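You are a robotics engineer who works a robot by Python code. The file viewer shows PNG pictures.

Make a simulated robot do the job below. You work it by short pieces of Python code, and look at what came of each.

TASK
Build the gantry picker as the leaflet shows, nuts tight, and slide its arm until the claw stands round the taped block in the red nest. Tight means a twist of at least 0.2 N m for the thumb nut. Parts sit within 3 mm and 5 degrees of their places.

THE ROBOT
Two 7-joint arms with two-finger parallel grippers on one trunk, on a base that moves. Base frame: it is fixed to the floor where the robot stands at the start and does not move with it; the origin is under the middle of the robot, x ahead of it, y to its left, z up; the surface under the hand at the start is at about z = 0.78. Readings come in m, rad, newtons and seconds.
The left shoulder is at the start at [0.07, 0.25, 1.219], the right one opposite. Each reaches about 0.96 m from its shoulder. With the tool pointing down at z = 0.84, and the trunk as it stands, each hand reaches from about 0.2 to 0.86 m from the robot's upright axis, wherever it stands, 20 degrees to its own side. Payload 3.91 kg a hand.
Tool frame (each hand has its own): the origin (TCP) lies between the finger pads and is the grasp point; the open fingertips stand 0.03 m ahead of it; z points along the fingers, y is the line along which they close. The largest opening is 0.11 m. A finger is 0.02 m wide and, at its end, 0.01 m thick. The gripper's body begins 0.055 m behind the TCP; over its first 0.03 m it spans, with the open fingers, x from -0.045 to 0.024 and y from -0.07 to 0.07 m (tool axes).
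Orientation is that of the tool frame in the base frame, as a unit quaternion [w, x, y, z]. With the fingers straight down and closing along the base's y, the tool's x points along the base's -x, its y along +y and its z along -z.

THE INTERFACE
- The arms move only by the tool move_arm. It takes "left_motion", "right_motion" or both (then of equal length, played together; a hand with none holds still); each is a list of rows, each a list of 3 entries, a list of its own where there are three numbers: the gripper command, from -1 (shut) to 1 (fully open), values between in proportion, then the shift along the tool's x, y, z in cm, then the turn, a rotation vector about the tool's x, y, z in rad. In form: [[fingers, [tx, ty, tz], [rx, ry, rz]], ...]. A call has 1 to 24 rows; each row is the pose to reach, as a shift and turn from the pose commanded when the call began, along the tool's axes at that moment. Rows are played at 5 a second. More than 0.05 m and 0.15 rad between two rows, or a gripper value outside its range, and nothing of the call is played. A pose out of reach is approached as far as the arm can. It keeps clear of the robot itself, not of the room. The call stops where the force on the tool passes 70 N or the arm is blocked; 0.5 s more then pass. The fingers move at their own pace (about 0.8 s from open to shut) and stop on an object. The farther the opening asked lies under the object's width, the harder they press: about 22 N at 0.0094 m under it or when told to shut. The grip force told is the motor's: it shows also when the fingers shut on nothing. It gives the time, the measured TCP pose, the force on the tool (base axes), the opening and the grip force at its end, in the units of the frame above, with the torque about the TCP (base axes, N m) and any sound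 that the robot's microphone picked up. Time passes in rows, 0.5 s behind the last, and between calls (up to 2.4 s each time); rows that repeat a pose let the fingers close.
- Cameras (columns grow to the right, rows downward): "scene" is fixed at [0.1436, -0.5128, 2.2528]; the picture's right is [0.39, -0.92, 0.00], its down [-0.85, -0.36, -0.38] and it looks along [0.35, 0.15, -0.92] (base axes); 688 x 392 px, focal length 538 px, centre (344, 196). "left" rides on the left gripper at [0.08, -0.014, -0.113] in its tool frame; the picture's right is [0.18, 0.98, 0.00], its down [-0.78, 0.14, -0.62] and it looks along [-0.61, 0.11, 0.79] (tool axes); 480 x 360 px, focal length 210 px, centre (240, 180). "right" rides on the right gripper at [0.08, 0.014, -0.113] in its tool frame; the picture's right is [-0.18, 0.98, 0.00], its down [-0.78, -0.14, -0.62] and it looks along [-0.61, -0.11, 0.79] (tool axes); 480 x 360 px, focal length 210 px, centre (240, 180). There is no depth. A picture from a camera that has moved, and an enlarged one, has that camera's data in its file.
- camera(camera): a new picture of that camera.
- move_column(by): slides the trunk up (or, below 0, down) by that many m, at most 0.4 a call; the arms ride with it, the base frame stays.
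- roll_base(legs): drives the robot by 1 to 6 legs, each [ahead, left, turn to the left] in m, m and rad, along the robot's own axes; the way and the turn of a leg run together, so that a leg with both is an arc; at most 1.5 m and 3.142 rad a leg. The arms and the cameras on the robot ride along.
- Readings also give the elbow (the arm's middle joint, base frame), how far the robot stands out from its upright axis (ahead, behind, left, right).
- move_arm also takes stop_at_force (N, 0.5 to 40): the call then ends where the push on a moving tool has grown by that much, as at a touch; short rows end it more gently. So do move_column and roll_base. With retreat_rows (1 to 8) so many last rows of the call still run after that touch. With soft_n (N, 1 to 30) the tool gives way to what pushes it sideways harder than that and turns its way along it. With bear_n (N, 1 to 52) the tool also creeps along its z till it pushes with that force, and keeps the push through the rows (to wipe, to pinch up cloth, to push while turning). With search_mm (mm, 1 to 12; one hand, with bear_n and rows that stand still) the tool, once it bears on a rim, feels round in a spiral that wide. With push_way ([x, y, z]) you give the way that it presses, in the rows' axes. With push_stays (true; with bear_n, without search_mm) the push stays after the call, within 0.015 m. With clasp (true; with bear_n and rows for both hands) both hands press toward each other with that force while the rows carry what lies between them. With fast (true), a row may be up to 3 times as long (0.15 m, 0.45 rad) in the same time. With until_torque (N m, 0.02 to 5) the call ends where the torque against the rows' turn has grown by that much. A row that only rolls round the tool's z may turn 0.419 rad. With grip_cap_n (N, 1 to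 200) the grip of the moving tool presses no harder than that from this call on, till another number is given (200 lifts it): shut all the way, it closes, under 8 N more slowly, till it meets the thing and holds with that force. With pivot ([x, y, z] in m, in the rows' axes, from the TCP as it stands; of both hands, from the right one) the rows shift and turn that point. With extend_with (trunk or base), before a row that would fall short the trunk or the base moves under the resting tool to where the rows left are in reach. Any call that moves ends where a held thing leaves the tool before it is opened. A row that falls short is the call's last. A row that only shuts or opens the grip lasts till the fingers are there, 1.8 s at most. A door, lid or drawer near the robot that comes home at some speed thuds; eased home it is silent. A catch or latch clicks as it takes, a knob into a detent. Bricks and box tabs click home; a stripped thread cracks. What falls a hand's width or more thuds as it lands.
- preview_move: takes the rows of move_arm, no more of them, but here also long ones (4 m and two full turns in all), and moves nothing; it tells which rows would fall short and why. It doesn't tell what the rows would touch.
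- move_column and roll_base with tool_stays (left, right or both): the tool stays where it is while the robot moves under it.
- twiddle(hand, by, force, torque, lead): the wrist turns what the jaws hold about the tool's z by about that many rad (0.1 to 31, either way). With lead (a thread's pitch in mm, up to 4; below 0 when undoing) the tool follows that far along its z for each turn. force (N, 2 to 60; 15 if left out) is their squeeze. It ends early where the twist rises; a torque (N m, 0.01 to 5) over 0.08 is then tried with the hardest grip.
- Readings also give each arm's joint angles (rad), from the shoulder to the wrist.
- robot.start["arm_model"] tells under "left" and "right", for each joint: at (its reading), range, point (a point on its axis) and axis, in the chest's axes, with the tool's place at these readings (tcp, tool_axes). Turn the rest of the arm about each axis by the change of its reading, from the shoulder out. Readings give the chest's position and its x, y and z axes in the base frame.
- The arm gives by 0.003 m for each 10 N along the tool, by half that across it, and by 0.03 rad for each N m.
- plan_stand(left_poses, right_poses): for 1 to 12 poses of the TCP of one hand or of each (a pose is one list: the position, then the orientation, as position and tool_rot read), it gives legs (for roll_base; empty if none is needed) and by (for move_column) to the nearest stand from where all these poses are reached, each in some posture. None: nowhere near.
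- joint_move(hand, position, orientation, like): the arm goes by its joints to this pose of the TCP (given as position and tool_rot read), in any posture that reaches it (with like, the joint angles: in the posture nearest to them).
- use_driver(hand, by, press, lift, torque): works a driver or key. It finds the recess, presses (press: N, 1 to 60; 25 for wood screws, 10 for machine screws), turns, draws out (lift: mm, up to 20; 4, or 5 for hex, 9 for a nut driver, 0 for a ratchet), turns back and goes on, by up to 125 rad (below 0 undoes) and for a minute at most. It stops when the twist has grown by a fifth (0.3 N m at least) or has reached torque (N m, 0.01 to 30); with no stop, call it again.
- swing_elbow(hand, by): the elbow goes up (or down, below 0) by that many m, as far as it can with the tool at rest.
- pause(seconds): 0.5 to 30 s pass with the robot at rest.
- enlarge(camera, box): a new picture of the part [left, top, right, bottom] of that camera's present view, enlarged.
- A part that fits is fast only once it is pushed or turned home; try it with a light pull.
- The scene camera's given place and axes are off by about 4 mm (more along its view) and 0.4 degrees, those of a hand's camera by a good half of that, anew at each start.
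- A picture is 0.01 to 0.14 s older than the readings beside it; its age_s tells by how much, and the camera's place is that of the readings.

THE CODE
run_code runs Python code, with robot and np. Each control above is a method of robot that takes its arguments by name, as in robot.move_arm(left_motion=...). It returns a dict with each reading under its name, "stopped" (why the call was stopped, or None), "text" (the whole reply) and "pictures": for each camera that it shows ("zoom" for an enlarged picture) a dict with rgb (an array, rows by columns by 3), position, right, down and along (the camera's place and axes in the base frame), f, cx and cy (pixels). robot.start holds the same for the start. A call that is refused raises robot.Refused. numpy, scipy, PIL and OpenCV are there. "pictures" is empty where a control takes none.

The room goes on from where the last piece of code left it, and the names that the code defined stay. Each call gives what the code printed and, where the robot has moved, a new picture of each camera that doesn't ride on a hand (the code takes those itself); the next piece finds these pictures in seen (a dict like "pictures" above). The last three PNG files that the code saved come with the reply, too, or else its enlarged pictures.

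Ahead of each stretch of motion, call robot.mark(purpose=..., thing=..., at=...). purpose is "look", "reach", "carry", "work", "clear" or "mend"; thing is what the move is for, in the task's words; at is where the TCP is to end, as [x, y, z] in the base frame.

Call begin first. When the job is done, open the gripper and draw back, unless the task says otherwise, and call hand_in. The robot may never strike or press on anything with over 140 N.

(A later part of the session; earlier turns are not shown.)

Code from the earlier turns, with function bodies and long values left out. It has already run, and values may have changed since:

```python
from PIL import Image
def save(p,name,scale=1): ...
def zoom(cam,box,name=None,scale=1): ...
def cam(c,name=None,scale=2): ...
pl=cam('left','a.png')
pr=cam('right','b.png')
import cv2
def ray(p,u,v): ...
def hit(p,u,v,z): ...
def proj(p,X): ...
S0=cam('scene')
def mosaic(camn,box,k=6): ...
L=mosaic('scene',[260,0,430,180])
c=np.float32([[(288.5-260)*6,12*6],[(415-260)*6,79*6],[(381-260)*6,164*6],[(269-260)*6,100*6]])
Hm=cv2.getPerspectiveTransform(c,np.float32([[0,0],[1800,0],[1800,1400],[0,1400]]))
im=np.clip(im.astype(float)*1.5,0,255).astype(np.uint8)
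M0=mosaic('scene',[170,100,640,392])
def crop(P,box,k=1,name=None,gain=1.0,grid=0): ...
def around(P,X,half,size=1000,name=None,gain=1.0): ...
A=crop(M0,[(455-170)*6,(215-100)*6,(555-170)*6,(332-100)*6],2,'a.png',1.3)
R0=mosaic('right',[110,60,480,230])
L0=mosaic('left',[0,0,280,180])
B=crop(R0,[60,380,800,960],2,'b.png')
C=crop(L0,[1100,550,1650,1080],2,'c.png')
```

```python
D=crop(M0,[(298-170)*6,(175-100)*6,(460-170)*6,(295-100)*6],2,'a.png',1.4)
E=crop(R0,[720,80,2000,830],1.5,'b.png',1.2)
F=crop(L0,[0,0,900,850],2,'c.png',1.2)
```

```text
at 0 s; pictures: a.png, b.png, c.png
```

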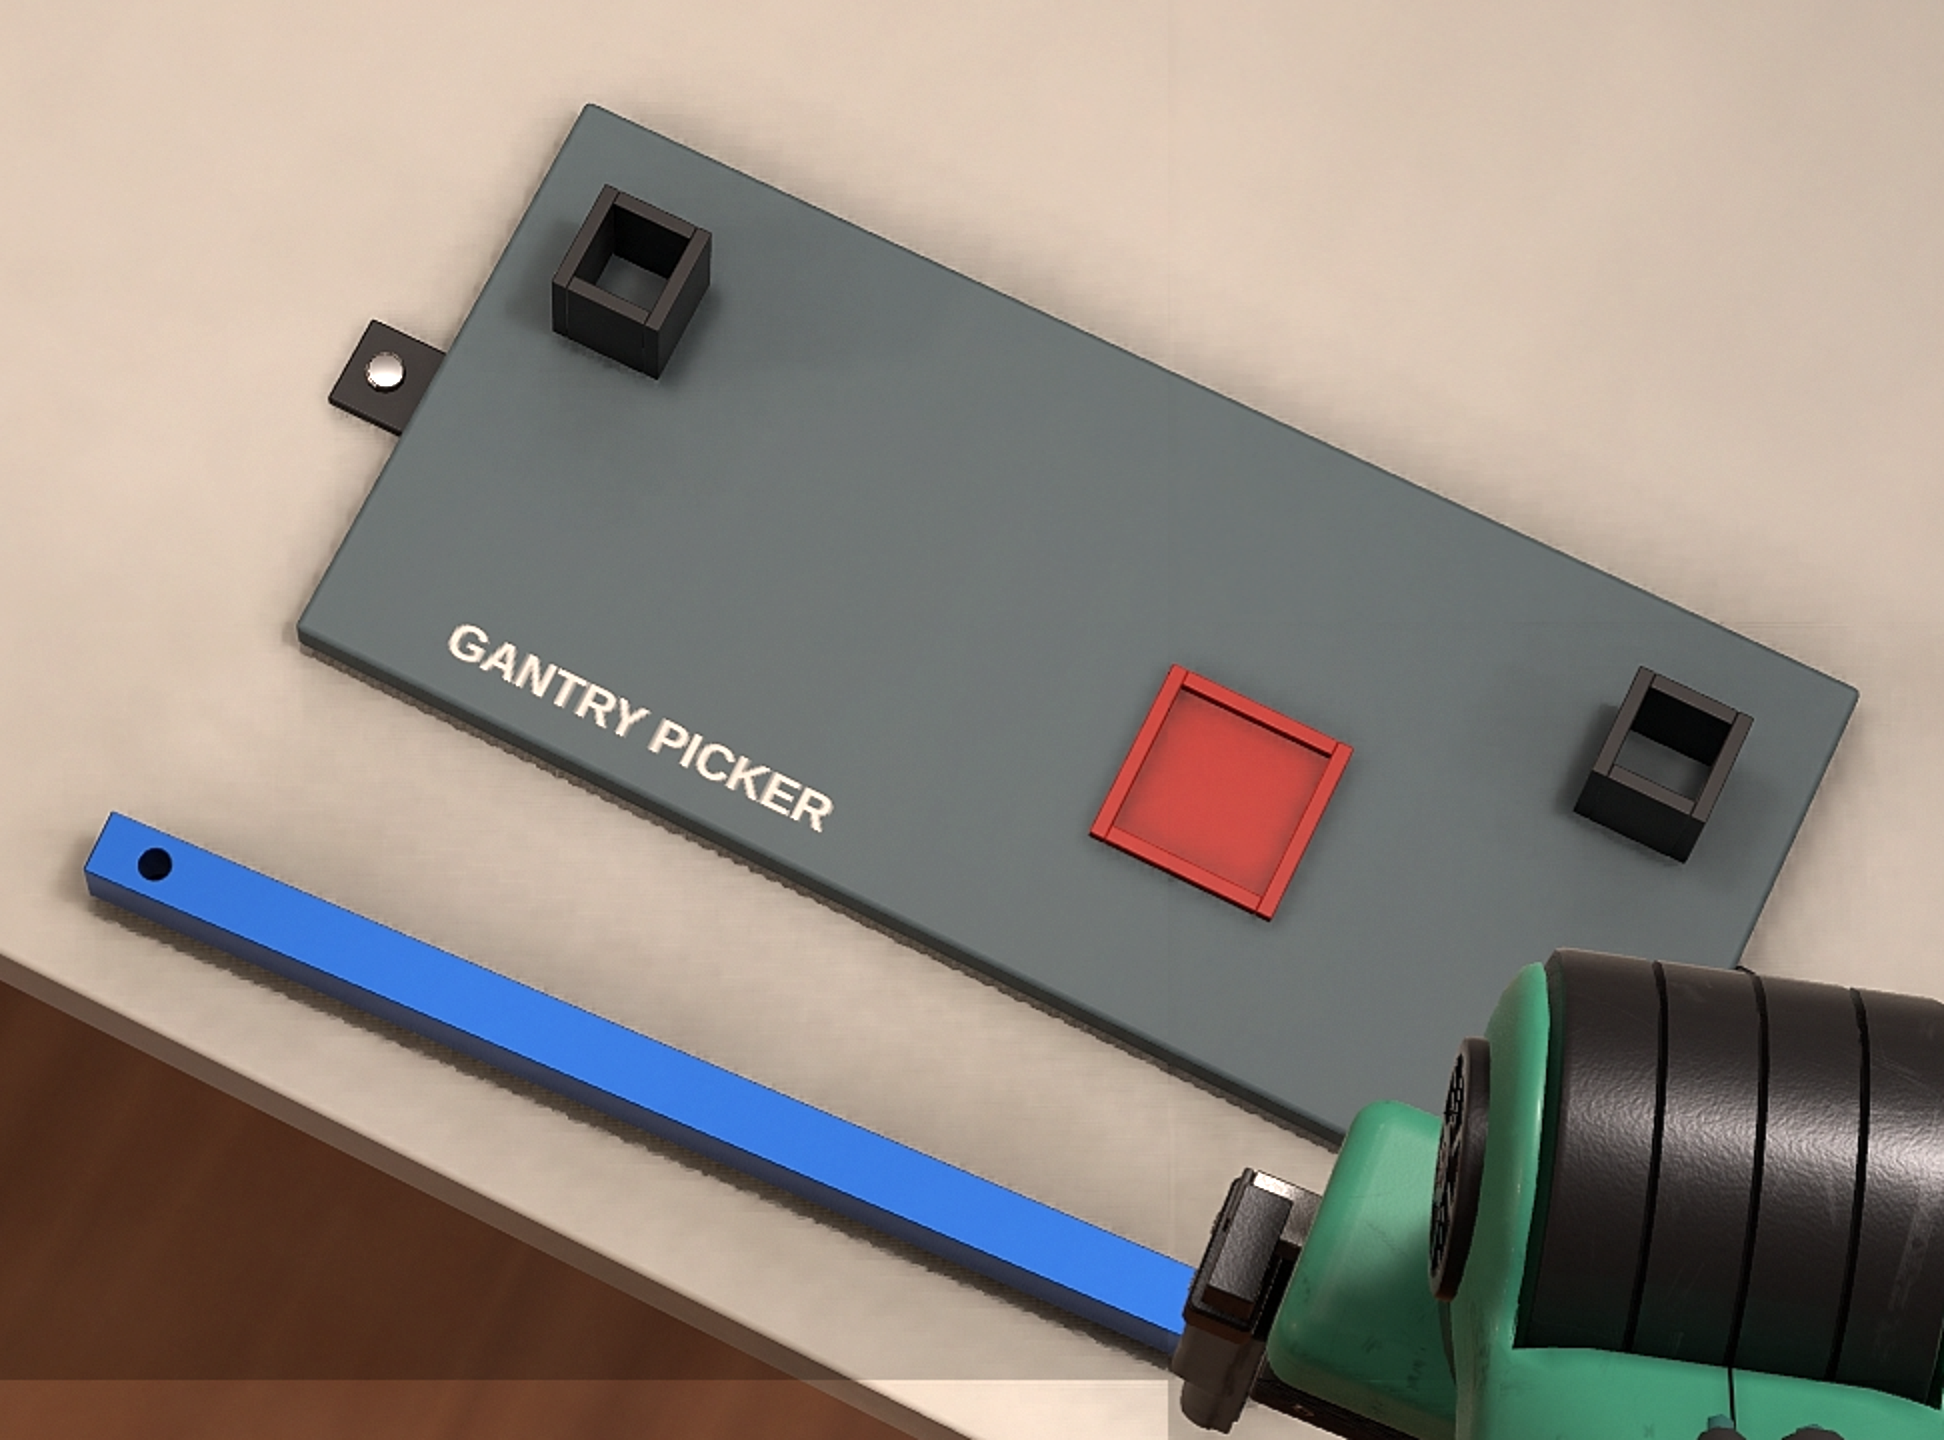

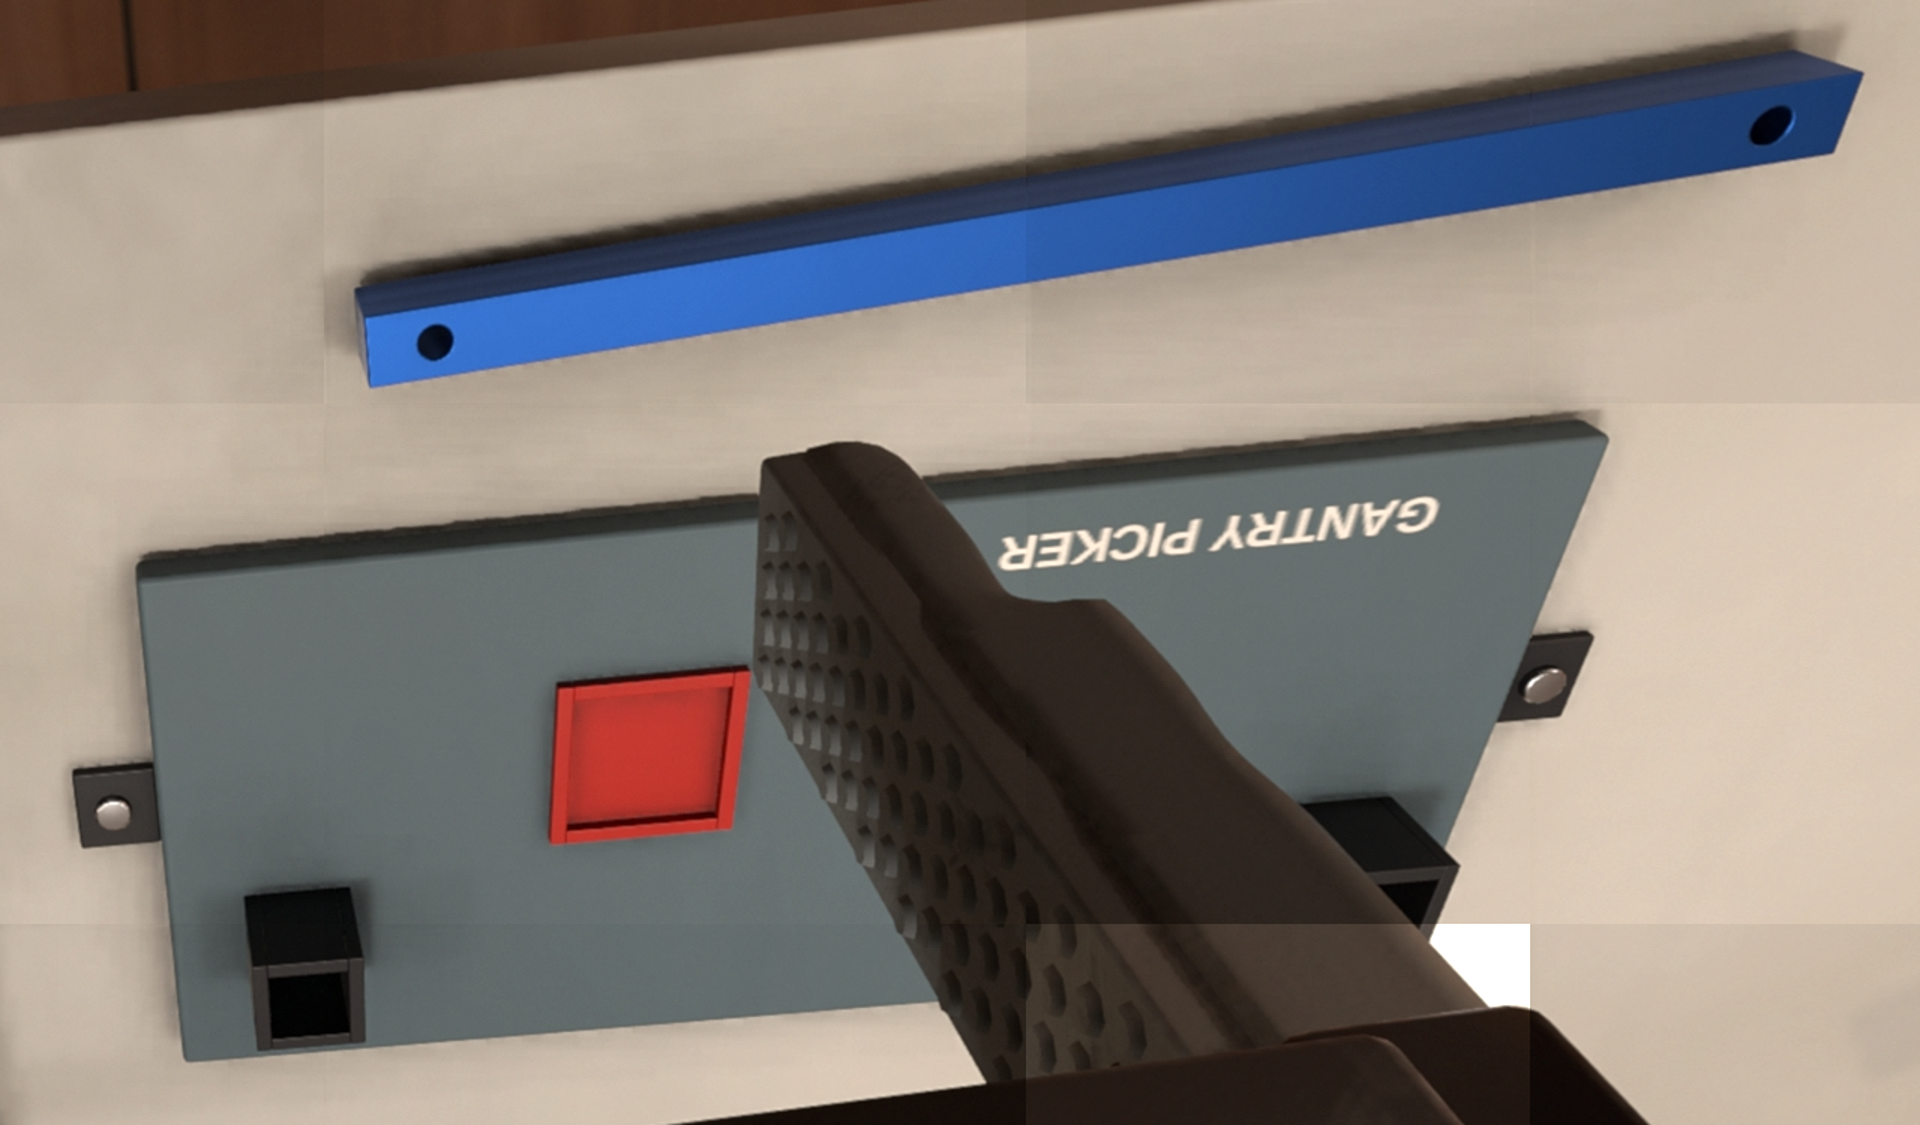

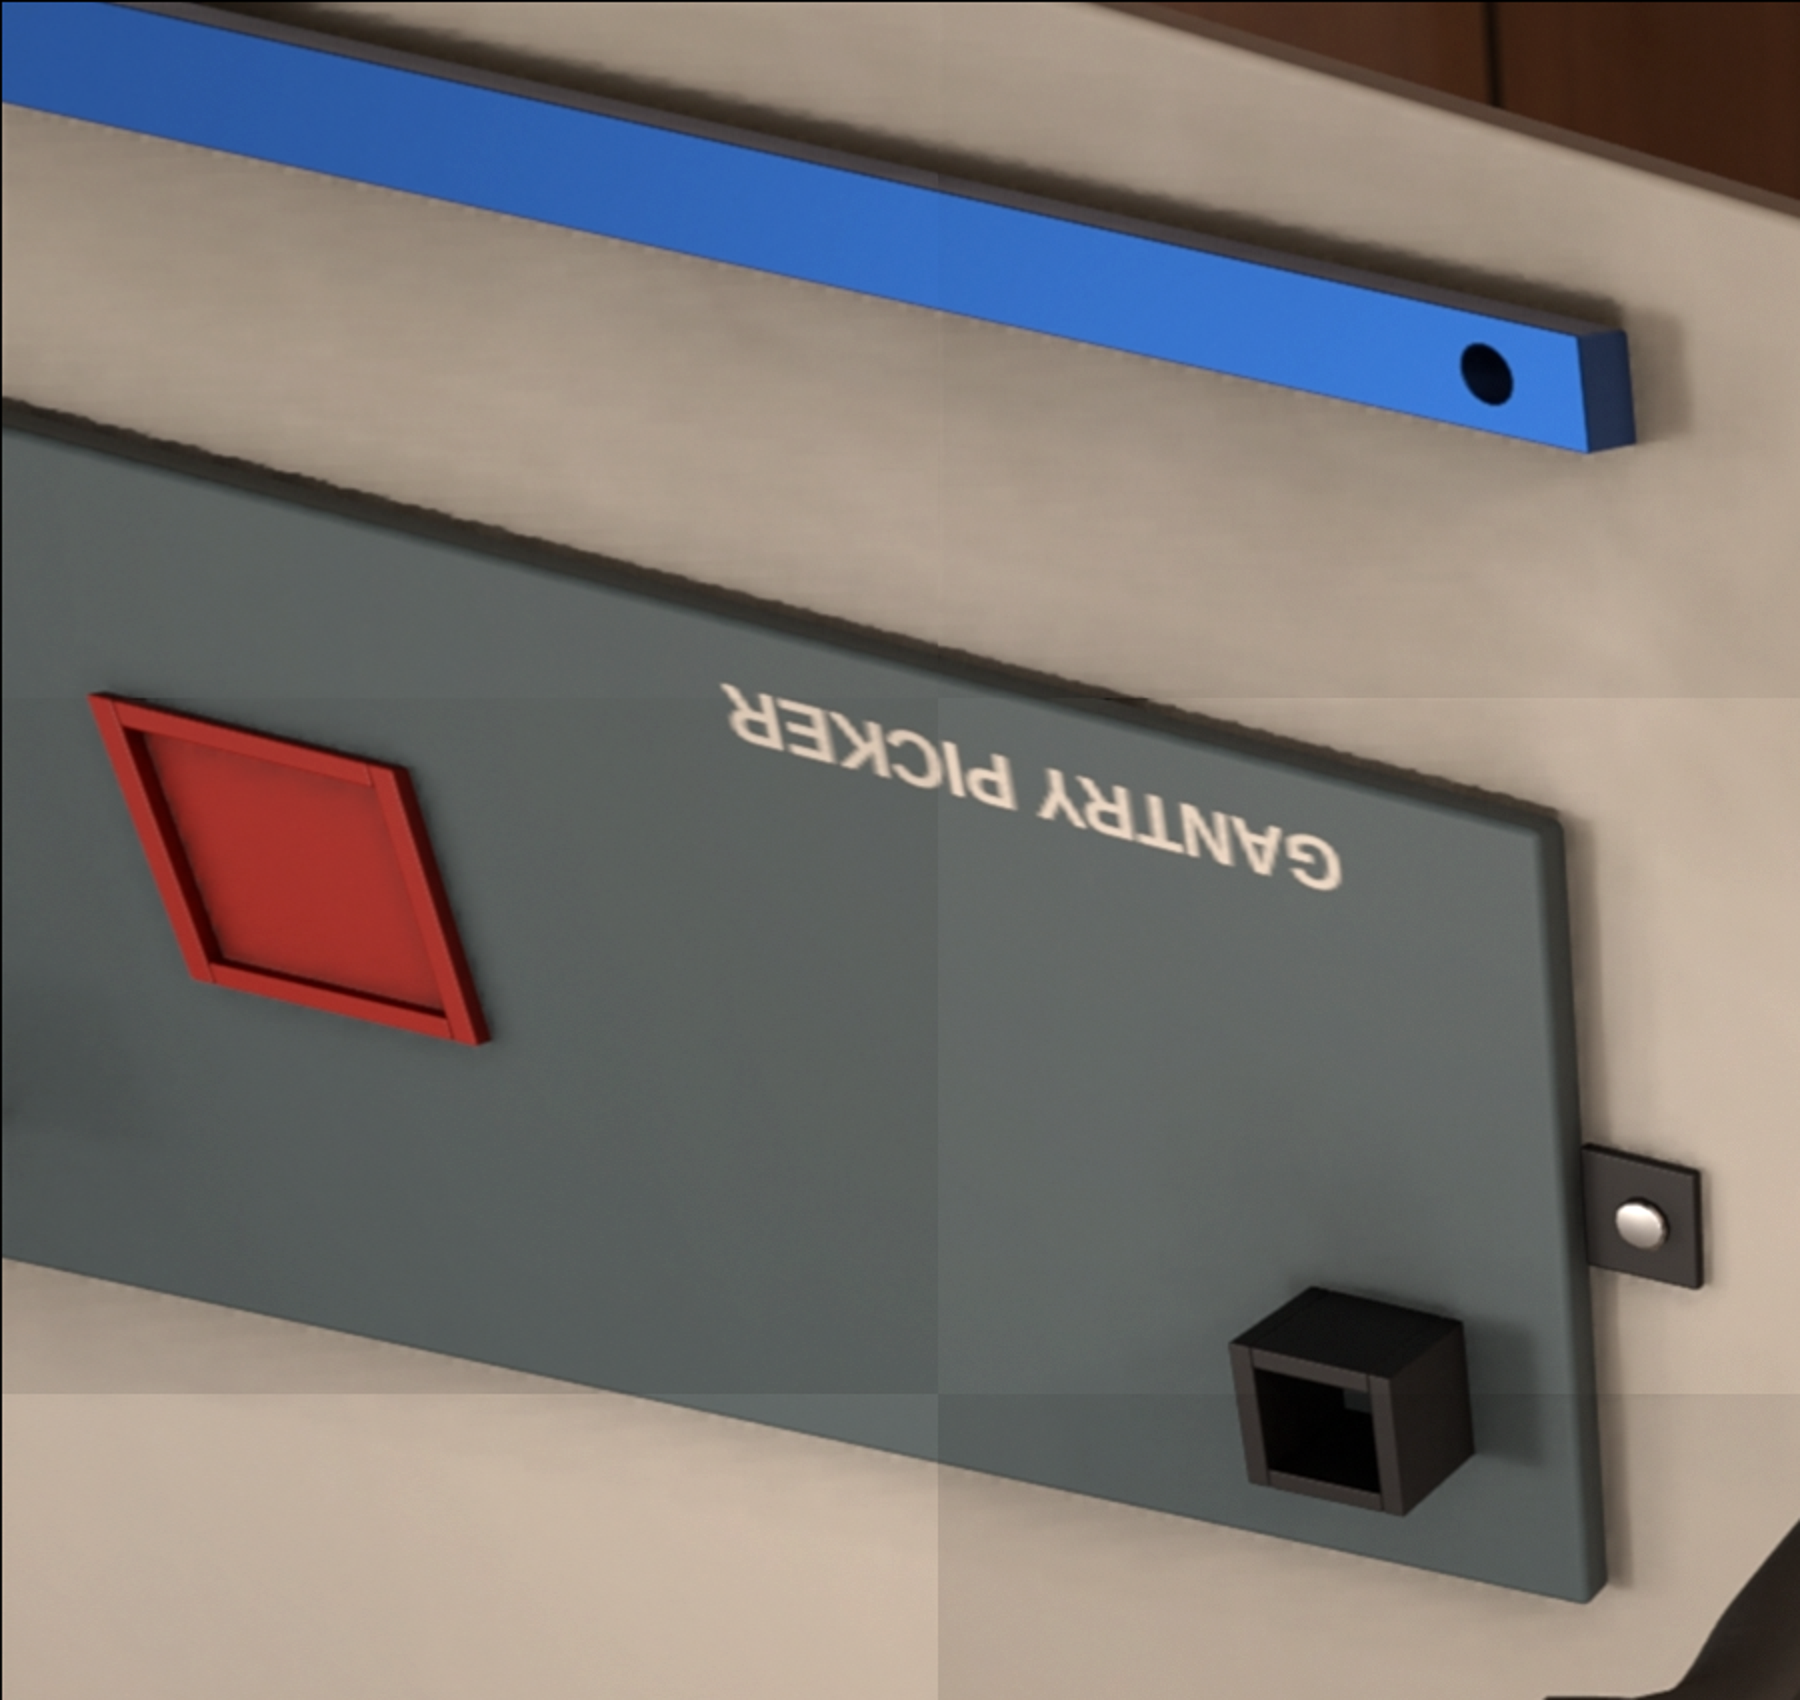

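```python
from scipy.spatial.transform import Rotation as Rot, Slerp
from scipy.optimize import least_squares
np.set_printoptions(precision=4,suppress=True,linewidth=150)
OBS=[]  # (camname, viewid, P, name, u, v, sigma_rad)
def geo(P): return {k:(np.array(P[k],float) if k in('position','right','down','along') else P[k]) for k in ('position','right','down','along','f','cx','cy')}
def add(camn,vid,P,d,s=2.0):
    for n,(u,v) in d.items(): OBS.append((camn,vid,geo(P),n,u,v,s))
def orth(P):
    R=np.stack([P['right'],P['down'],P['along']],1); U,_,V=np.linalg.svd(R); return U@V
def corr(P,e):
    R=orth(P); Q=dict(P); R2=R@Rot.from_rotvec(e[3:6]).as_matrix()
    Q['position']=np.array(P['position'])+R@e[:3]; Q['right'],Q['down'],Q['along']=R2.T
    return Q
add('scene','s',D,dict(sLpp=(607,184),sLpm=(712,233),sLmm=(659,331),sLmp=(553,281),sLbmp=(553,331),sLbmm=(657,380),sRpp=(1642,666),sRpm=(1754,718),sRmm=(1705,821),sRmp=(1593,769),sRbmp=(1574,811),sRbmm=(1685,862),npp=(1173,664),npm=(1353,748),nmm=(1271,917),nmp=(1089,832),bhL=(155,864),bpp=(112,812),bmp=(85,867),scL=(385,370)))
add('right','r0',E,dict(sRmm=(251,967),sRmp=(362,958),sRpp=(365,1042),sRpm=(257,1050),sRbmm=(245,896),sRbmp=(350,888),nmm=(557,687),nmp=(750,671),npp=(731,828),npm=(550,844),sLmp=(1459,865),sLbmp=(1389,797),bhL=(1771,125),bhR=(435,342),bmp=(1863,72),bpp=(1834,153),bmm=(367,318),bpm=(371,387),scL=(1546,685),scR=(113,815)))
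add('left','l0',F,dict(sLmm=(1229,1343),sLmp=(1389,1379),sLpp=(1404,1516),sLpm=(1250,1482),sLbmm=(1312,1286),sLbmp=(1463,1321),nmm=(88,695),nmp=(392,770),npp=(477,1045),npm=(194,978),bhL=(1487,374),bmp=(1576,336),bpp=(1588,453),scL=(1640,1225)))
add('scene','s',A,dict(nut1=(234,759),nut2=(348,996),wpp=(189,567),wpm=(475,700),wmm=(449,758),wmp=(162,624),cpp=(559,775),cpm=(599,806),cmm=(570,843),cmp=(529,813),cpin=(654,695),ctpp=(620,631),ctpm=(719,710),tpp=(284,163),tpm=(1085,529),tmm=(777,1343)))
add('right','r0',B,dict(nut1=(996,511),nut2=(719,357),wmp=(1150,607),wpp=(1161,666),wpm=(816,700),wmm=(798,641),cmm=(621,649),cmp=(678,653),cpp=(679,699),cpm=(622,694),cpin=(654,811),ctpp=(744,821),ctpm=(608,804),tpp=(1316,979),tmm=(98,256),tpm=(477,1046)))
def tri(rs):
    Am=np.zeros((3,3));b=np.zeros(3)
    for o,d in rs:
        M=np.eye(3)-np.outer(d,d);Am+=M;b+=M@o
    return np.linalg.solve(Am,b)
CAMS=['scene','left','right']; ERR={c:np.zeros(6) for c in CAMS}; PT={}; VERR={}
LEVEL=[['sLpp','sLpm','sLmm','sLmp','sRpp','sRpm','sRmm','sRmp'],['sLbmp','sLbmm','sRbmp','sRbmm'],['npp','npm','nmm','nmp'],['tpp','tpm','tmm'],['bhL','bhR','bpp','bmp','bmm','bpm']]
KNOWN=[] # (name, axis, value, sigma)
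def bundle(show=True):
    names=sorted({o[3] for o in OBS if len({p[1] for p in OBS if p[3]==o[3]})>1})
    obs=[o for o in OBS if o[3] in names]
    vids=sorted({o[1] for o in obs if o[0]!='scene'})
    X0=[tri([ray(o[2],o[4],o[5]) for o in obs if o[3]==n]) for n in names]
    ix={n:i for i,n in enumerate(names)}; nv=len(vids)
    Rs=np.array([orth(o[2]) for o in obs]); Ps=np.array([o[2]['position'] for o in obs]); ci=np.array([CAMS.index(o[0]) for o in obs]); vi=np.array([vids.index(o[1]) if o[0]!='scene' else nv for o in obs]); pi=np.array([ix[o[3]] for o in obs])
    f=np.array([o[2]['f'] for o in obs]); uv=np.array([[o[4]-o[2]['cx'],o[5]-o[2]['cy']] for o in obs]); sg=np.array([o[6] for o in obs])
    pri=np.array([[.004,.004,.008,.007,.007,.007],[.002,.002,.004,.004,.004,.004],[.002,.002,.004,.004,.004,.004]])
    def res(x,full=False):
        e=x[:18].reshape(3,6); ve=np.vstack([x[18:18+6*nv].reshape(nv,6),np.zeros(6)]); X=x[18+6*nv:].reshape(-1,3)
        ee=e[ci]+ve[vi]
        Y=np.einsum('nji,nj->ni',Rs,X[pi]-Ps)-ee[:,:3]
        Y=Rot.from_rotvec(-ee[:,3:]).apply(Y)
        r=(f[:,None]*Y[:,:2]/Y[:,2:]-uv)
        if full: return r
        out=[(r/sg[:,None]).ravel(),(e/pri).ravel(),(ve[:nv]/np.array([.0003]*3+[.001]*3)).ravel()]
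        for g in LEVEL:
            z=np.array([X[ix[n],2] for n in g if n in ix])
            if len(z)>1: out.append((z-z.mean())/.0002)
        out.append(np.array([(X[ix[n],a]-v)/s for n,a,v,s in KNOWN if n in ix]))
        for fn in EXTRA: out.append(np.atleast_1d(fn(dict(zip(CAMS,e)),lambda n:X[ix[n]])))
        return np.concatenate(out)
    s=least_squares(res,np.concatenate([np.zeros(18+6*nv),np.ravel(X0)]),x_scale=0.001,loss='soft_l1',f_scale=2)
    cov=np.linalg.inv(s.jac.T@s.jac); sd=np.sqrt(np.diag(cov))
    for i,c in enumerate(CAMS): ERR[c]=s.x[6*i:6*i+6]; print(c,ERR[c],sd[6*i:6*i+6])
    for i,v in enumerate(vids): VERR[v]=s.x[18+6*i:24+6*i]
    r=res(s.x,True)
    for n in names:
        PT[n]=s.x[18+6*nv:].reshape(-1,3)[ix[n]]
        if show is True or (show and any(n.startswith(k) for k in show)): print(n,PT[n],sd[18+6*nv:].reshape(-1,3)[ix[n]],np.abs(r[pi==ix[n]]).max().round(1))
    print('rms',np.sqrt((r**2).mean()),'bad',[(o[1],o[3],rr.round(0)) for o,rr in zip(obs,r) if np.abs(rr).max()>2.5*o[6]])
EXTRA=[]
bundle()
G=crop(M0,[(228-170)*6,(132-100)*6,(300-170)*6,(195-100)*6],2,'a.png',1.3)
```

```text
scene [-0.003  -0.0005 -0.0005  0.0033 -0.0069  0.0034] [0.004  0.0035 0.0052 0.0026 0.0029 0.0027]
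left [-0.0002 -0.0003 -0.0004  0.0005 -0.0002  0.0002] [0.0018 0.0018 0.0029 0.0033 0.0032 0.0026]
right [-0.0004  0.0004  0.0012  0.003   0.0007 -0.0002] [0.0018 0.0017 0.0029 0.0029 0.0026 0.0025]
bhL [ 0.5198 -0.2368  0.8008] [0.0026 0.0018 0.0039] 0.5
bmp [ 0.5123 -0.2222  0.8008] [0.0026 0.0018 0.0039] 2.0
bpp [ 0.5278 -0.2223  0.8008] [0.0026 0.0018 0.0039] 1.1
cmm [ 0.6151 -0.7592  0.8269] [0.0031 0.003  0.0041] 1.2
cmp [ 0.6181 -0.7489  0.8269] [0.0031 0.0029 0.0041] 0.7
cpin [ 0.6544 -0.7671  0.8278] [0.0033 0.003  0.0041] 1.0
cpm [ 0.6255 -0.7629  0.827 ] [0.0032 0.003  0.0041] 0.2
cpp [ 0.629  -0.7527  0.8266] [0.0032 0.003  0.0041] 0.1
ctpm [ 0.6623 -0.7842  0.8128] [0.0033 0.0031 0.0042] 0.1
ctpp [ 0.6714 -0.7581  0.8132] [0.0033 0.003  0.0042] 0.7
nmm [ 0.6103 -0.4825  0.7967] [0.0029 0.002  0.0042] 1.8
nmp [ 0.6135 -0.4358  0.7967] [0.0029 0.0019 0.0042] 0.6
npm [ 0.6569 -0.4858  0.7967] [0.0031 0.0021 0.0042] 0.4
npp [ 0.6602 -0.4392  0.7967] [0.0031 0.002  0.0042] 0.6
nut1 [ 0.611  -0.6872  0.8056] [0.0032 0.0027 0.0044] 0.2
nut2 [ 0.5686 -0.7271  0.8067] [0.003  0.0029 0.0044] 0.7
sLbmm [ 0.6811 -0.2974  0.7931] [0.0031 0.0019 0.0041] 0.5
sLbmp [ 0.6833 -0.2692  0.7931] [0.0031 0.0019 0.0041] 1.2
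sLmm [ 0.6813 -0.2976  0.8245] [0.0031 0.0019 0.0039] 0.2
sLmp [ 0.6833 -0.2693  0.8245] [0.0031 0.0019 0.0039] 0.2
sLpm [ 0.7096 -0.2996  0.8245] [0.0032 0.0019 0.0039] 0.1
sLpp [ 0.7116 -0.2713  0.8245] [0.0032 0.0019 0.0039] 0.2
sRbmm [ 0.6621 -0.5673  0.7931] [0.0031 0.0023 0.0041] 0.7
sRbmp [ 0.664  -0.539   0.7931] [0.0031 0.0022 0.0041] 1.1
sRmm [ 0.662  -0.5674  0.8245] [0.0031 0.0023 0.0039] 1.0
sRmp [ 0.664  -0.5392  0.8245] [0.0031 0.0022 0.0039] 0.0
sRpm [ 0.6901 -0.5695  0.8245] [0.0032 0.0023 0.0039] 0.3
sRpp [ 0.6922 -0.5412  0.8245] [0.0032 0.0022 0.0039] 0.8
scL [ 0.6595 -0.2343  0.7876] [0.003  0.0019 0.0041] 0.6
tmm [ 0.5361 -0.84    0.7904] [0.003  0.0034 0.0042] 1.1
tpm [ 0.7452 -0.8553  0.7904] [0.0037 0.0036 0.0042] 1.8
tpp [ 0.7593 -0.6561  0.7904] [0.0036 0.0027 0.0042] 1.1
wmm [ 0.6268 -0.7304  0.816 ] [0.0032 0.0029 0.0042] 0.7
wmp [ 0.6316 -0.6612  0.8154] [0.0032 0.0026 0.0043] 0.3
wpm [ 0.6423 -0.7322  0.8149] [0.0032 0.0029 0.0042] 0.2
wpp [ 0.6475 -0.6631  0.8133] [0.0032 0.0026 0.0043] 0.1
rms 0.5397822619010431 bad []
at 0 s; pictures: a.png
```

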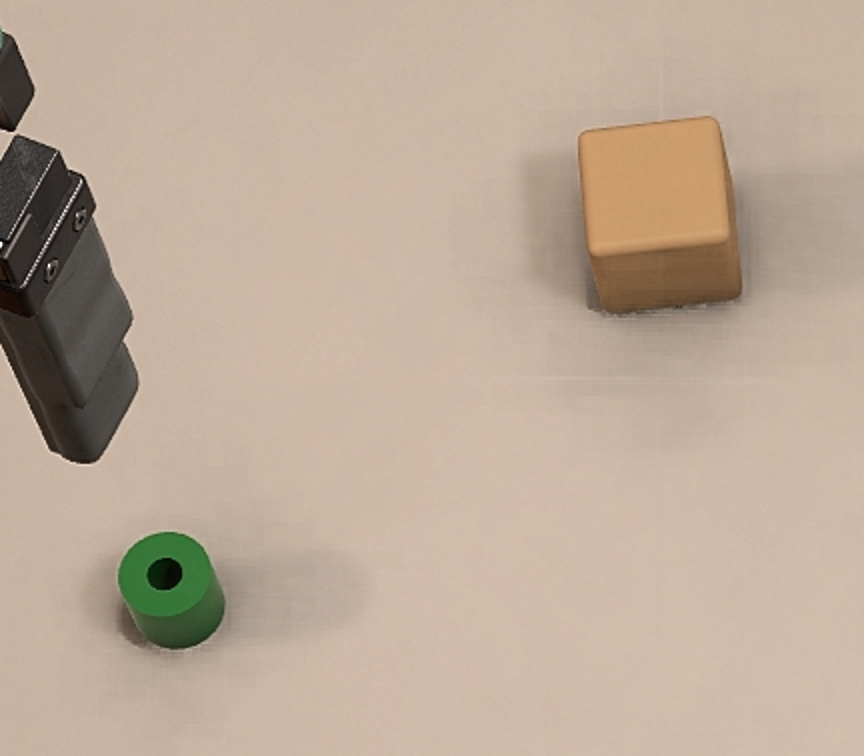

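```python
add('scene','s',G,dict(k1=(577,130),k2=(717,114),k3=(731,240),k4=(588,255)),5); add('scene','s',G,dict(green=(165,574)))
add('left','l0',C,dict(k1=(493,854),k2=(352,898),k3=(289,774),k4=(430,726)),5); add('left','l0',C,dict(green=(823,246)))
bundle(['k','green','bh','sLb'])
def cc(P,c,vid=None): return corr(P,ERR[c]+(VERR.get(vid,0) if vid else 0))
Ac=cc(A,'scene'); Gc=cc(G,'scene'); Cc=cc(C,'left'); Ec=cc(E,'right'); Bc=cc(B,'right'); Dc=cc(D,'scene'); Fc=cc(F,'left')
def vert(P,uv,xy):
    o,d=ray(P,*uv); t=((np.array(xy[:2])-o[:2])@d[:2])/(d[:2]@d[:2]); return o+t*d
print('beam bottom',vert(Fc,(1636,442),PT['bpp']),vert(Ec,(1793,50),PT['bmp']))
print('block bottom',vert(Cc,(445,656),PT['k4']))
zb=PT['bhL'][2]
print('bhR',hit(Ec,435,342,zb),hit(Ec,367,318,zb),hit(Ec,371,387,zb), 'hole d',np.linalg.norm(hit(Ec,417,342,zb)-hit(Ec,453,342,zb)))
zt=PT['tpp'][2]
h1=[hit(Ac,307,375,zt),hit(Ac,432,432,zt)]; h2=[hit(Ac,628,522,zt),hit(Ac,757,582,zt)]
print(h1,h2, vert(Ac,(318,359),h1[0]))
for z in (0.89,0.90,0.91,0.92):
    q=np.array([hit(Ac,*p,z) for p in [(509,108),(595,147),(562,225),(475,185)]]); q2=np.array([hit(Ac,*p,z) for p in [(859,267),(946,307),(914,386),(827,346)]])
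    print(z,q.mean(0),np.linalg.norm(q-np.roll(q,1,0),axis=1),q2.mean(0))
zs=PT['sLpp'][2]
q=np.array([hit(Dc,*p,zs) for p in [(614,204),(690,239),(651,312),(575,276)]]);print('sock inner',np.linalg.norm(q-np.roll(q,1,0),axis=1))
q=np.array([hit(Dc,*p,PT['npp'][2]) for p in [(1182,684),(1332,754),(1262,897),(1111,825)]]);print('nest inner',np.linalg.norm(q-np.roll(q,1,0),axis=1))
print('nut d',np.linalg.norm(hit(Ac,288,996,.806)-hit(Ac,409,996,.806)),'green d',np.linalg.norm(hit(Gc,119,574,PT['green'][2])-hit(Gc,211,574,PT['green'][2])),np.linalg.norm(hit(Gc,147,574,PT['green'][2])-hit(Gc,183,574,PT['green'][2])))
for z in (0.93,0.95,0.97): print(z,[hit(Ac,*p,z) for p in [(1008,588),(1112,635),(990,944),(884,897)]])
print('claw foot',hit(Ac,642,1103,zt),hit(Ac,714,1139,zt),'stand',hit(Ac,699,893,zt))
```

```text
scene [-0.003  -0.0005 -0.0006  0.0034 -0.0069  0.0035] [0.0039 0.0035 0.0052 0.0026 0.0029 0.0027]
left [-0.0002 -0.0003 -0.0004  0.0004 -0.0001  0.0001] [0.0018 0.0018 0.0029 0.0033 0.0031 0.0025]
right [-0.0004  0.0004  0.0012  0.003   0.0007 -0.0001] [0.0018 0.0017 0.0029 0.0029 0.0026 0.0024]
bhL [ 0.5199 -0.2368  0.8007] [0.0026 0.0018 0.0039] 0.5
green [0.6301 0.0383 0.8001] [0.0033 0.0028 0.0057] 0.4
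k1 [ 0.7745 -0.0074  0.8157] [0.0045 0.0028 0.0062] 0.8
k2 [ 0.7927 -0.0377  0.8148] [0.0044 0.0027 0.0058] 0.5
k3 [ 0.7634 -0.055   0.8121] [0.0042 0.0025 0.0057] 1.4
k4 [ 0.7435 -0.0254  0.8162] [0.0042 0.0027 0.006 ] 0.5
sLbmm [ 0.6812 -0.2974  0.7931] [0.0031 0.0019 0.0041] 0.5
sLbmp [ 0.6834 -0.2692  0.793 ] [0.0031 0.0019 0.0041] 1.2
rms 0.5410996464079075 bad []
beam bottom [ 0.5278 -0.2223  0.7807] [ 0.5125 -0.2222  0.7811]
block bottom [ 0.7435 -0.0245  0.7845]
bhR [ 0.5163 -0.5073  0.8007] [ 0.5084 -0.5214  0.8007] [ 0.5239 -0.5219  0.8007] hole d 0.00783591995613328
[array([ 0.7109, -0.6768,  0.7904]), array([ 0.7089, -0.708 ,  0.7904])] [array([ 0.7056, -0.7565,  0.7904]), array([ 0.7033, -0.7882,  0.7904])] [ 0.711  -0.6766  0.8025]
0.89 [ 0.7384 -0.6976  0.89  ] [0.0205 0.0203 0.0206 0.0205] [ 0.7324 -0.7795  0.89  ]
0.9 [ 0.7341 -0.6963  0.9   ] [0.0203 0.0202 0.0204 0.0204] [ 0.728  -0.7775  0.9   ]
0.91 [ 0.7297 -0.6949  0.91  ] [0.0202 0.02   0.0203 0.0202] [ 0.7237 -0.7755  0.91  ]
0.92 [ 0.7253 -0.6935  0.92  ] [0.02   0.0199 0.0201 0.0201] [ 0.7194 -0.7736  0.92  ]
sock inner [0.021  0.0204 0.0211 0.0204]
nest inner [0.0394 0.039  0.0395 0.039 ]
nut d 0.027121331465141965 green d 0.02279882722653517 0.00892128019176115
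0.93 [array([ 0.6689, -0.8105,  0.93  ]), array([ 0.6675, -0.8332,  0.93  ]), array([ 0.5939, -0.8268,  0.93  ]), array([ 0.595 , -0.8042,  0.93  ])]
0.95 [array([ 0.661, -0.806,  0.95 ]), array([ 0.6596, -0.8283,  0.95  ]), array([ 0.5871, -0.822 ,  0.95  ]), array([ 0.5882, -0.7997,  0.95  ])]
0.97 [array([ 0.653 , -0.8014,  0.97  ]), array([ 0.6516, -0.8234,  0.97  ]), array([ 0.5803, -0.8173,  0.97  ]), array([ 0.5813, -0.7953,  0.97  ])]
claw foot [ 0.5759 -0.7976  0.7904] [ 0.5744 -0.8148  0.7904] stand [ 0.6272 -0.7961  0.7904]
at 0 s; pictures: none, as the robot has not moved
```

```python
Sc=cc(S0,'scene')
for z in (0.2,0.3): print('base',z,[hit(Sc,u,v,z) for u,v in [(205,317),(245,328),(272,355),(284,385),(160,331)]])
print('table edge',hit(Sc,180,197,.781),hit(Sc,410,310,.781),hit(Sc,570,388,.781),hit(Sc,634,191,.781))
print('legs',hit(Sc,246,263,0),hit(Sc,486,383,0))
print('leaflet',hit(Sc,269,100,.781),hit(Sc,381,164,.781))
for z in (0.6,0.8,1.0,1.2): print('furn',hit(Sc,675,210,z),hit(Sc,638,388,z), hit(pr,0,132,z),hit(pr,85,220,z))
def Rz(deg,tilt=None):
    R=Rot.from_euler('z',deg,degrees=True)*Rot.from_quat([0,1,0,0])
    return R
def q_(R): x,y,z,w=R.as_quat(); return [w,x,y,z]
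def pose(p,deg): return [float(a) for a in list(p)+q_(Rz(deg))]
r=robot.plan_stand(left_poses=[pose([.768,-.031,.815],30),pose([.635,-.461,.83],-4),pose([.63,.038,.815],0),pose([.725,-.39,1.0],-4),pose([.696,-.284,.98],-4)],right_poses=[pose([.72,-.774,.91],-4),pose([.696,-.284,.91],-4),pose([.696,-.284,1.0],-4),pose([.518,-.372,.815],90),pose([.65,-.81,1.0],-4)])
print(r['text'])
a=zoom('left',[120,110,200,170],'a.png',2); b=zoom('left',[285,135,365,195],'b.png',2)
```

```text
base 0.2 [array([0.2684, 0.132 , 0.2   ]), array([ 0.2908, -0.0264,  0.2   ]), array([ 0.2422, -0.1627,  0.2   ]), array([ 0.165 , -0.2483,  0.2   ]), array([0.1567, 0.2628, 0.2   ])]
base 0.3 [array([0.2622, 0.1008, 0.3   ]), array([ 0.2836, -0.0499,  0.3   ]), array([ 0.2373, -0.1796,  0.3   ]), array([ 0.1639, -0.261 ,  0.3   ]), array([0.156 , 0.2252, 0.3   ])]
table edge [0.5154 0.1893 0.781 ] [ 0.4667 -0.5555  0.781 ] [ 0.4388 -1.0034  0.781 ] [ 1.0544 -1.0449  0.781 ]
legs [0.5534 0.1425 0.    ] [ 0.4853 -0.9557  0.    ]
leaflet [0.9214 0.0935 0.781 ] [ 0.8476 -0.3212  0.781 ]
furn [ 1.1503 -1.2475  0.6   ] [ 0.5515 -1.2442  0.6   ] [ 0.5057 -1.3413  0.6   ] [ 0.9223 -1.3367  0.6   ]
furn [ 1.0285 -1.1583  0.8   ] [ 0.502  -1.1554  0.8   ] [ 0.4574 -1.0828  0.8   ] [ 0.7369 -1.0797  0.8   ]
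furn [ 0.9066 -1.0691  1.    ] [ 0.4526 -1.0666  1.    ] [ 0.409  -0.8243  1.    ] [ 0.5515 -0.8227  1.    ]
furn [ 0.7847 -0.9799  1.2   ] [ 0.4031 -0.9778  1.2   ] [ 0.3607 -0.5658  1.2   ] [ 0.366  -0.5657  1.2   ]
legs: [[0.225, -0.225, 0.0]]
by: 0.0
at 0 s; pictures: scene, a.png, b.png
```

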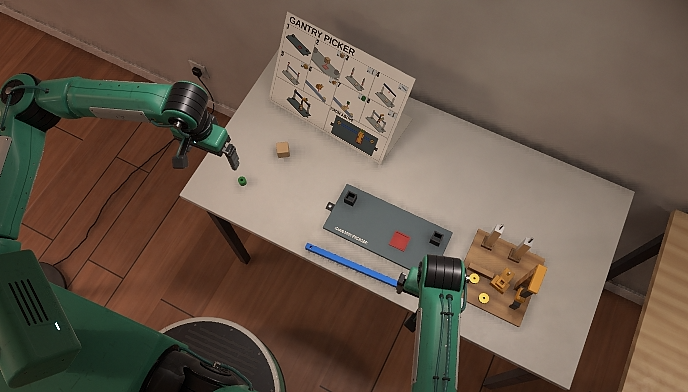

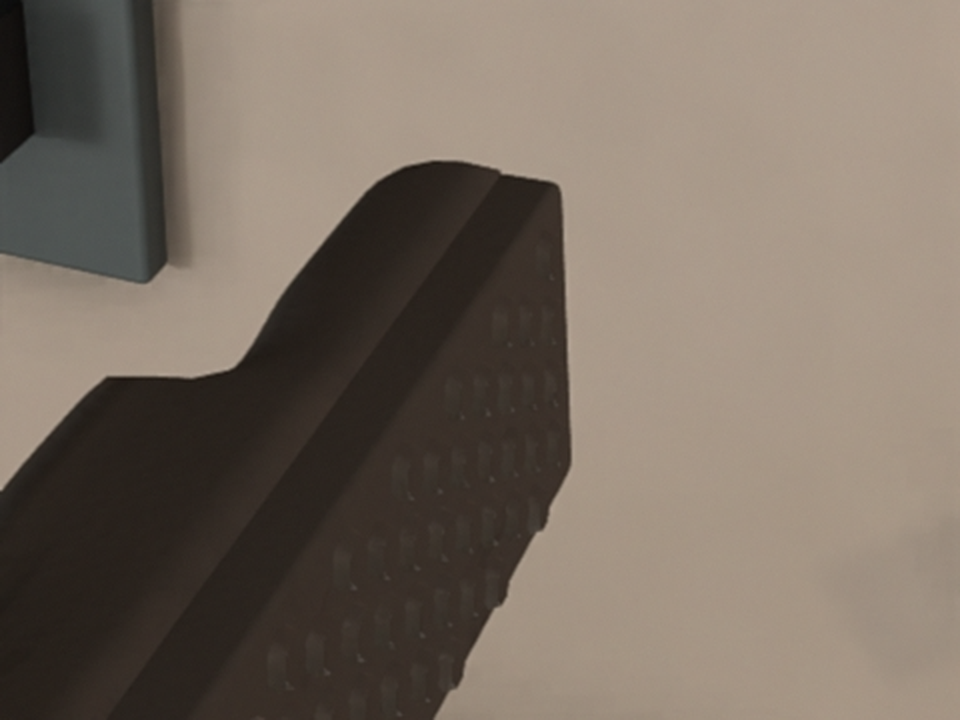

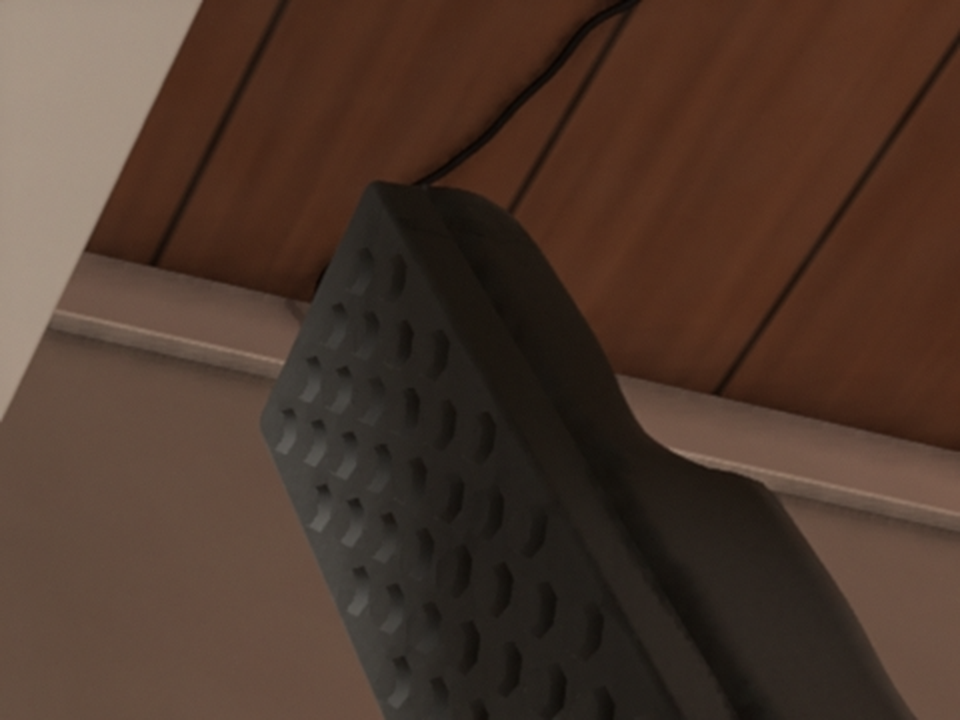

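```python
AM=robot.start['arm_model']
def fk(h,q,all=False):
    m=AM[h]; R=np.eye(3); t=np.zeros(3); pts=[]
    for i in range(7):
        p=np.array(m['point'][i]); a=np.array(m['axis'][i]); a=a/np.linalg.norm(a)
        pts.append(R@p+t)
        Ri=Rot.from_rotvec(a*(q[i]-m['at'][i])).as_matrix()
        t=t+R@(p-Ri@p); R=R@Ri
    T=R@np.array(m['tcp'])+t; RR=R@np.array(m['tool_axes']).T
    return (T,RR,pts) if all else (T,RR)
def ik(h,p,R,chest,q0=None):
    m=AM[h]; lo,hi=np.array(m['range']).T; q0=np.array(m['at'] if q0 is None else q0)
    def f(q):
        T,RR=fk(h,q); mg=np.minimum(q-lo,hi-q)
        return np.concatenate([(T+chest-p)*100,Rot.from_matrix(RR@R.as_matrix().T).as_rotvec()*20,0.02*(q-q0),0.5*np.maximum(0,0.45-mg)])
    s=least_squares(f,np.clip(q0,lo+1e-3,hi-1e-3),bounds=(lo,hi)); q=s.x
    return q,np.linalg.norm(s.fun[:6]),np.minimum(q-lo,hi-q).min(),fk(h,q,True)[2][3]+chest
tests=[('left',[.768,-.031,.815],30),('left',[.635,-.461,.83],-4),('left',[.63,.038,.815],0),('left',[.725,-.39,1.02],-4),('left',[.518,-.372,.815],-91),('left',[.687,-.419,1.0],-94),('right',[.72,-.774,.91],-4),('right',[.696,-.284,.91],-4),('right',[.696,-.284,1.0],-4),('right',[.518,-.372,.815],89),('right',[.687,-.419,1.0],86),('right',[.65,-.81,1.0],-4),('right',[.57,-.727,.82],-4)]
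for st in [(0.12,-0.33),(0.19,-0.33)]:
    print(st)
    for h,p,d in tests:
        q,e,mg,el=ik(h,np.array(p),Rz(d),np.array([st[0],st[1],1.219])); print(h,p,d,q.round(2),round(e,2),round(mg,2),el.round(2))
def Rq(q): return Rot.from_quat([q[1],q[2],q[3],q[0]])
def tool_cam(P,st,h):
    R=Rq(st[h+'_tool_rot']).inv(); Q=dict(P); Q['position']=R.apply(np.array(P['position'])-st[h+'_position'])
    for k in('right','down','along'): Q[k]=R.apply(np.array(P[k],float))
    return Q
ta=tool_cam(a,robot.start,'left'); tb=tool_cam(b,robot.start,'left'); print(geo(ta))
print(hit(ta,561/2,184/2,.03),hit(ta,571/2,467/2,.03),hit(tb,371/2,179/2,.03),hit(tb,259/2,424/2,.03))
te=tool_cam(E,robot.start,'right'); tB=tool_cam(B,robot.start,'right'); print(geo(te))
print(hit(te,762,459,.03),hit(te,753,678,.03),hit(tB,544,309,.03),hit(tB,656,555,.03))
print(robot.start['left_tool_rot'],robot.start['left_position'])
```

```text
(0.12, -0.33)
left [0.768, -0.031, 0.815] 30 [ 1.25  0.73 -1.63  1.37 -1.75  1.26 -1.94] 0.0 0.75 [0.48 0.17 1.12]
left [0.635, -0.461, 0.83] -4 [ 1.16 -0.01 -1.59  1.37 -1.97  1.48 -1.81] 0.0 0.39 [ 0.55 -0.1   1.06]
left [0.63, 0.038, 0.815] 0 [ 1.25  1.09 -1.74  1.81 -1.84  1.18 -2.35] 0.0 0.66 [0.38 0.27 1.15]
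left [0.725, -0.39, 1.02] -4 [ 1.56  0.13 -1.58  1.37 -1.58  1.56 -1.97] 0.0 0.45 [ 0.59 -0.05  1.22]
left [0.518, -0.372, 0.815] -91 [ 1.59  0.05 -2.2   1.86 -1.75  0.97 -2.87] 0.01 0.14 [ 0.59 -0.08  1.22]
left [0.687, -0.419, 1.0] -94 [ 1.79  0.07 -1.92  1.64 -1.57  1.2  -3.  ] 6.37 0.0 [ 0.58 -0.07  1.3 ]
right [0.72, -0.774, 0.91] -4 [ 0.99  1.03 -1.06  1.54  1.29 -1.56  0.5 ] 0.0 0.45 [ 0.38 -0.91  1.11]
right [0.696, -0.284, 0.91] -4 [-1.15  2.57  0.88  2.01  1.69 -0.6   1.37] 17.87 0.0 [ 0.5  -0.78  1.35]
right [0.696, -0.284, 1.0] -4 [-1.15  2.57  1.05  1.97  1.77 -0.78  1.35] 14.5 0.0 [ 0.5  -0.78  1.35]
right [0.518, -0.372, 0.815] 89 [ 0.99  0.47 -1.56  2.01  0.99 -1.56 -0.01] 0.0 0.45 [ 0.49 -0.74  1.02]
right [0.687, -0.419, 1.0] 86 [-1.15  2.57  0.99  1.9   1.81 -0.99 -0.33] 5.04 0.0 [ 0.5  -0.78  1.35]
right [0.65, -0.81, 1.0] -4 [ 1.3   1.3  -1.33  1.77  1.5  -1.57  0.53] 0.0 0.44 [ 0.31 -0.96  1.19]
right [0.57, -0.727, 0.82] -4 [ 0.3   1.09 -0.6   1.96  1.05 -1.52  0.69] 0.0 0.49 [ 0.26 -0.93  1.04]
(0.19, -0.33)
left [0.768, -0.031, 0.815] 30 [ 1.23  0.86 -1.66  1.63 -1.82  1.25 -1.79] 0.0 0.76 [0.52 0.21 1.13]
left [0.635, -0.461, 0.83] -4 [ 1.11  0.02 -1.6   1.57 -2.03  1.53 -1.65] 0.0 0.42 [ 0.62 -0.09  1.04]
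left [0.63, 0.038, 0.815] 0 [ 1.23  1.21 -1.79  2.01 -1.93  1.15 -2.24] 0.0 0.5 [0.41 0.29 1.16]
left [0.725, -0.39, 1.02] -4 [ 1.56  0.18 -1.58  1.61 -1.58  1.56 -1.78] 0.0 0.45 [ 0.65 -0.03  1.22]
left [0.518, -0.372, 0.815] -91 [ 1.52  0.03 -2.16  2.01 -1.89  1.07 -2.66] 0.0 0.34 [ 0.66 -0.08  1.19]
left [0.687, -0.419, 1.0] -94 [ 1.71  0.1  -1.8   1.75 -1.57  1.34 -3.  ] 3.63 0.0 [ 0.65 -0.06  1.27]
right [0.72, -0.774, 0.91] -4 [ 0.8   1.16 -0.91  1.77  1.29 -1.56  0.58] 0.0 0.45 [ 0.39 -0.94  1.11]
right [0.696, -0.284, 0.91] -4 [ 1.28  0.23 -1.55  1.69  1.29 -1.56  1.52] 0.0 0.45 [ 0.63 -0.65  1.11]
right [0.696, -0.284, 1.0] -4 [-1.15  2.57  1.07  2.09  1.74 -0.81  1.47] 12.89 0.0 [ 0.57 -0.78  1.35]
right [0.518, -0.372, 0.815] 89 [ 1.    0.46 -1.69  2.17  0.94 -1.56  0.18] 0.0 0.35 [ 0.56 -0.74  1.02]
right [0.687, -0.419, 1.0] 86 [-1.15  2.57  1.01  2.05  1.75 -1.03 -0.17] 3.18 0.0 [ 0.57 -0.78  1.35]
right [0.65, -0.81, 1.0] -4 [ 0.95  1.44 -0.99  1.97  1.49 -1.57  0.58] 0.0 0.43 [ 0.32 -0.97  1.19]
right [0.57, -0.727, 0.82] -4 [ 0.07  1.23 -0.52  2.14  1.04 -1.41  0.78] 0.0 0.37 [ 0.28 -0.95  1.08]
{'position': array([ 0.0792, -0.0149, -0.1146]), 'right': array([0.1785, 0.984 , 0.0016]), 'down': array([-0.7747,  0.1414, -0.6164]), 'along': array([-0.6066,  0.1087,  0.7875]), 'f': 1257.3, 'cx': 720.0, 'cy': 420.0}
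[ 0.008  -0.0564  0.03  ] [-0.0118 -0.0564  0.03  ] [0.0082 0.0585 0.03  ] [-0.0118  0.0586  0.03  ]
{'position': array([ 0.08  ,  0.0139, -0.1126]), 'right': array([-0.1775,  0.9841, -0.002 ]), 'down': array([-0.7742, -0.1407, -0.6171]), 'along': array([-0.6076, -0.1081,  0.7868]), 'f': 1885.5, 'cx': 90.0, 'cy': 960.0}
[0.0102 0.0559 0.03  ] [-0.01   0.056  0.03 ] [ 0.0102 -0.0572  0.03  ] [-0.0095 -0.0572  0.03  ]
[-0.001, 0.0, 1.0, 0.001] [0.5383, -0.0066, 1.1784]
at 0 s; pictures: none, as the robot has not moved
```

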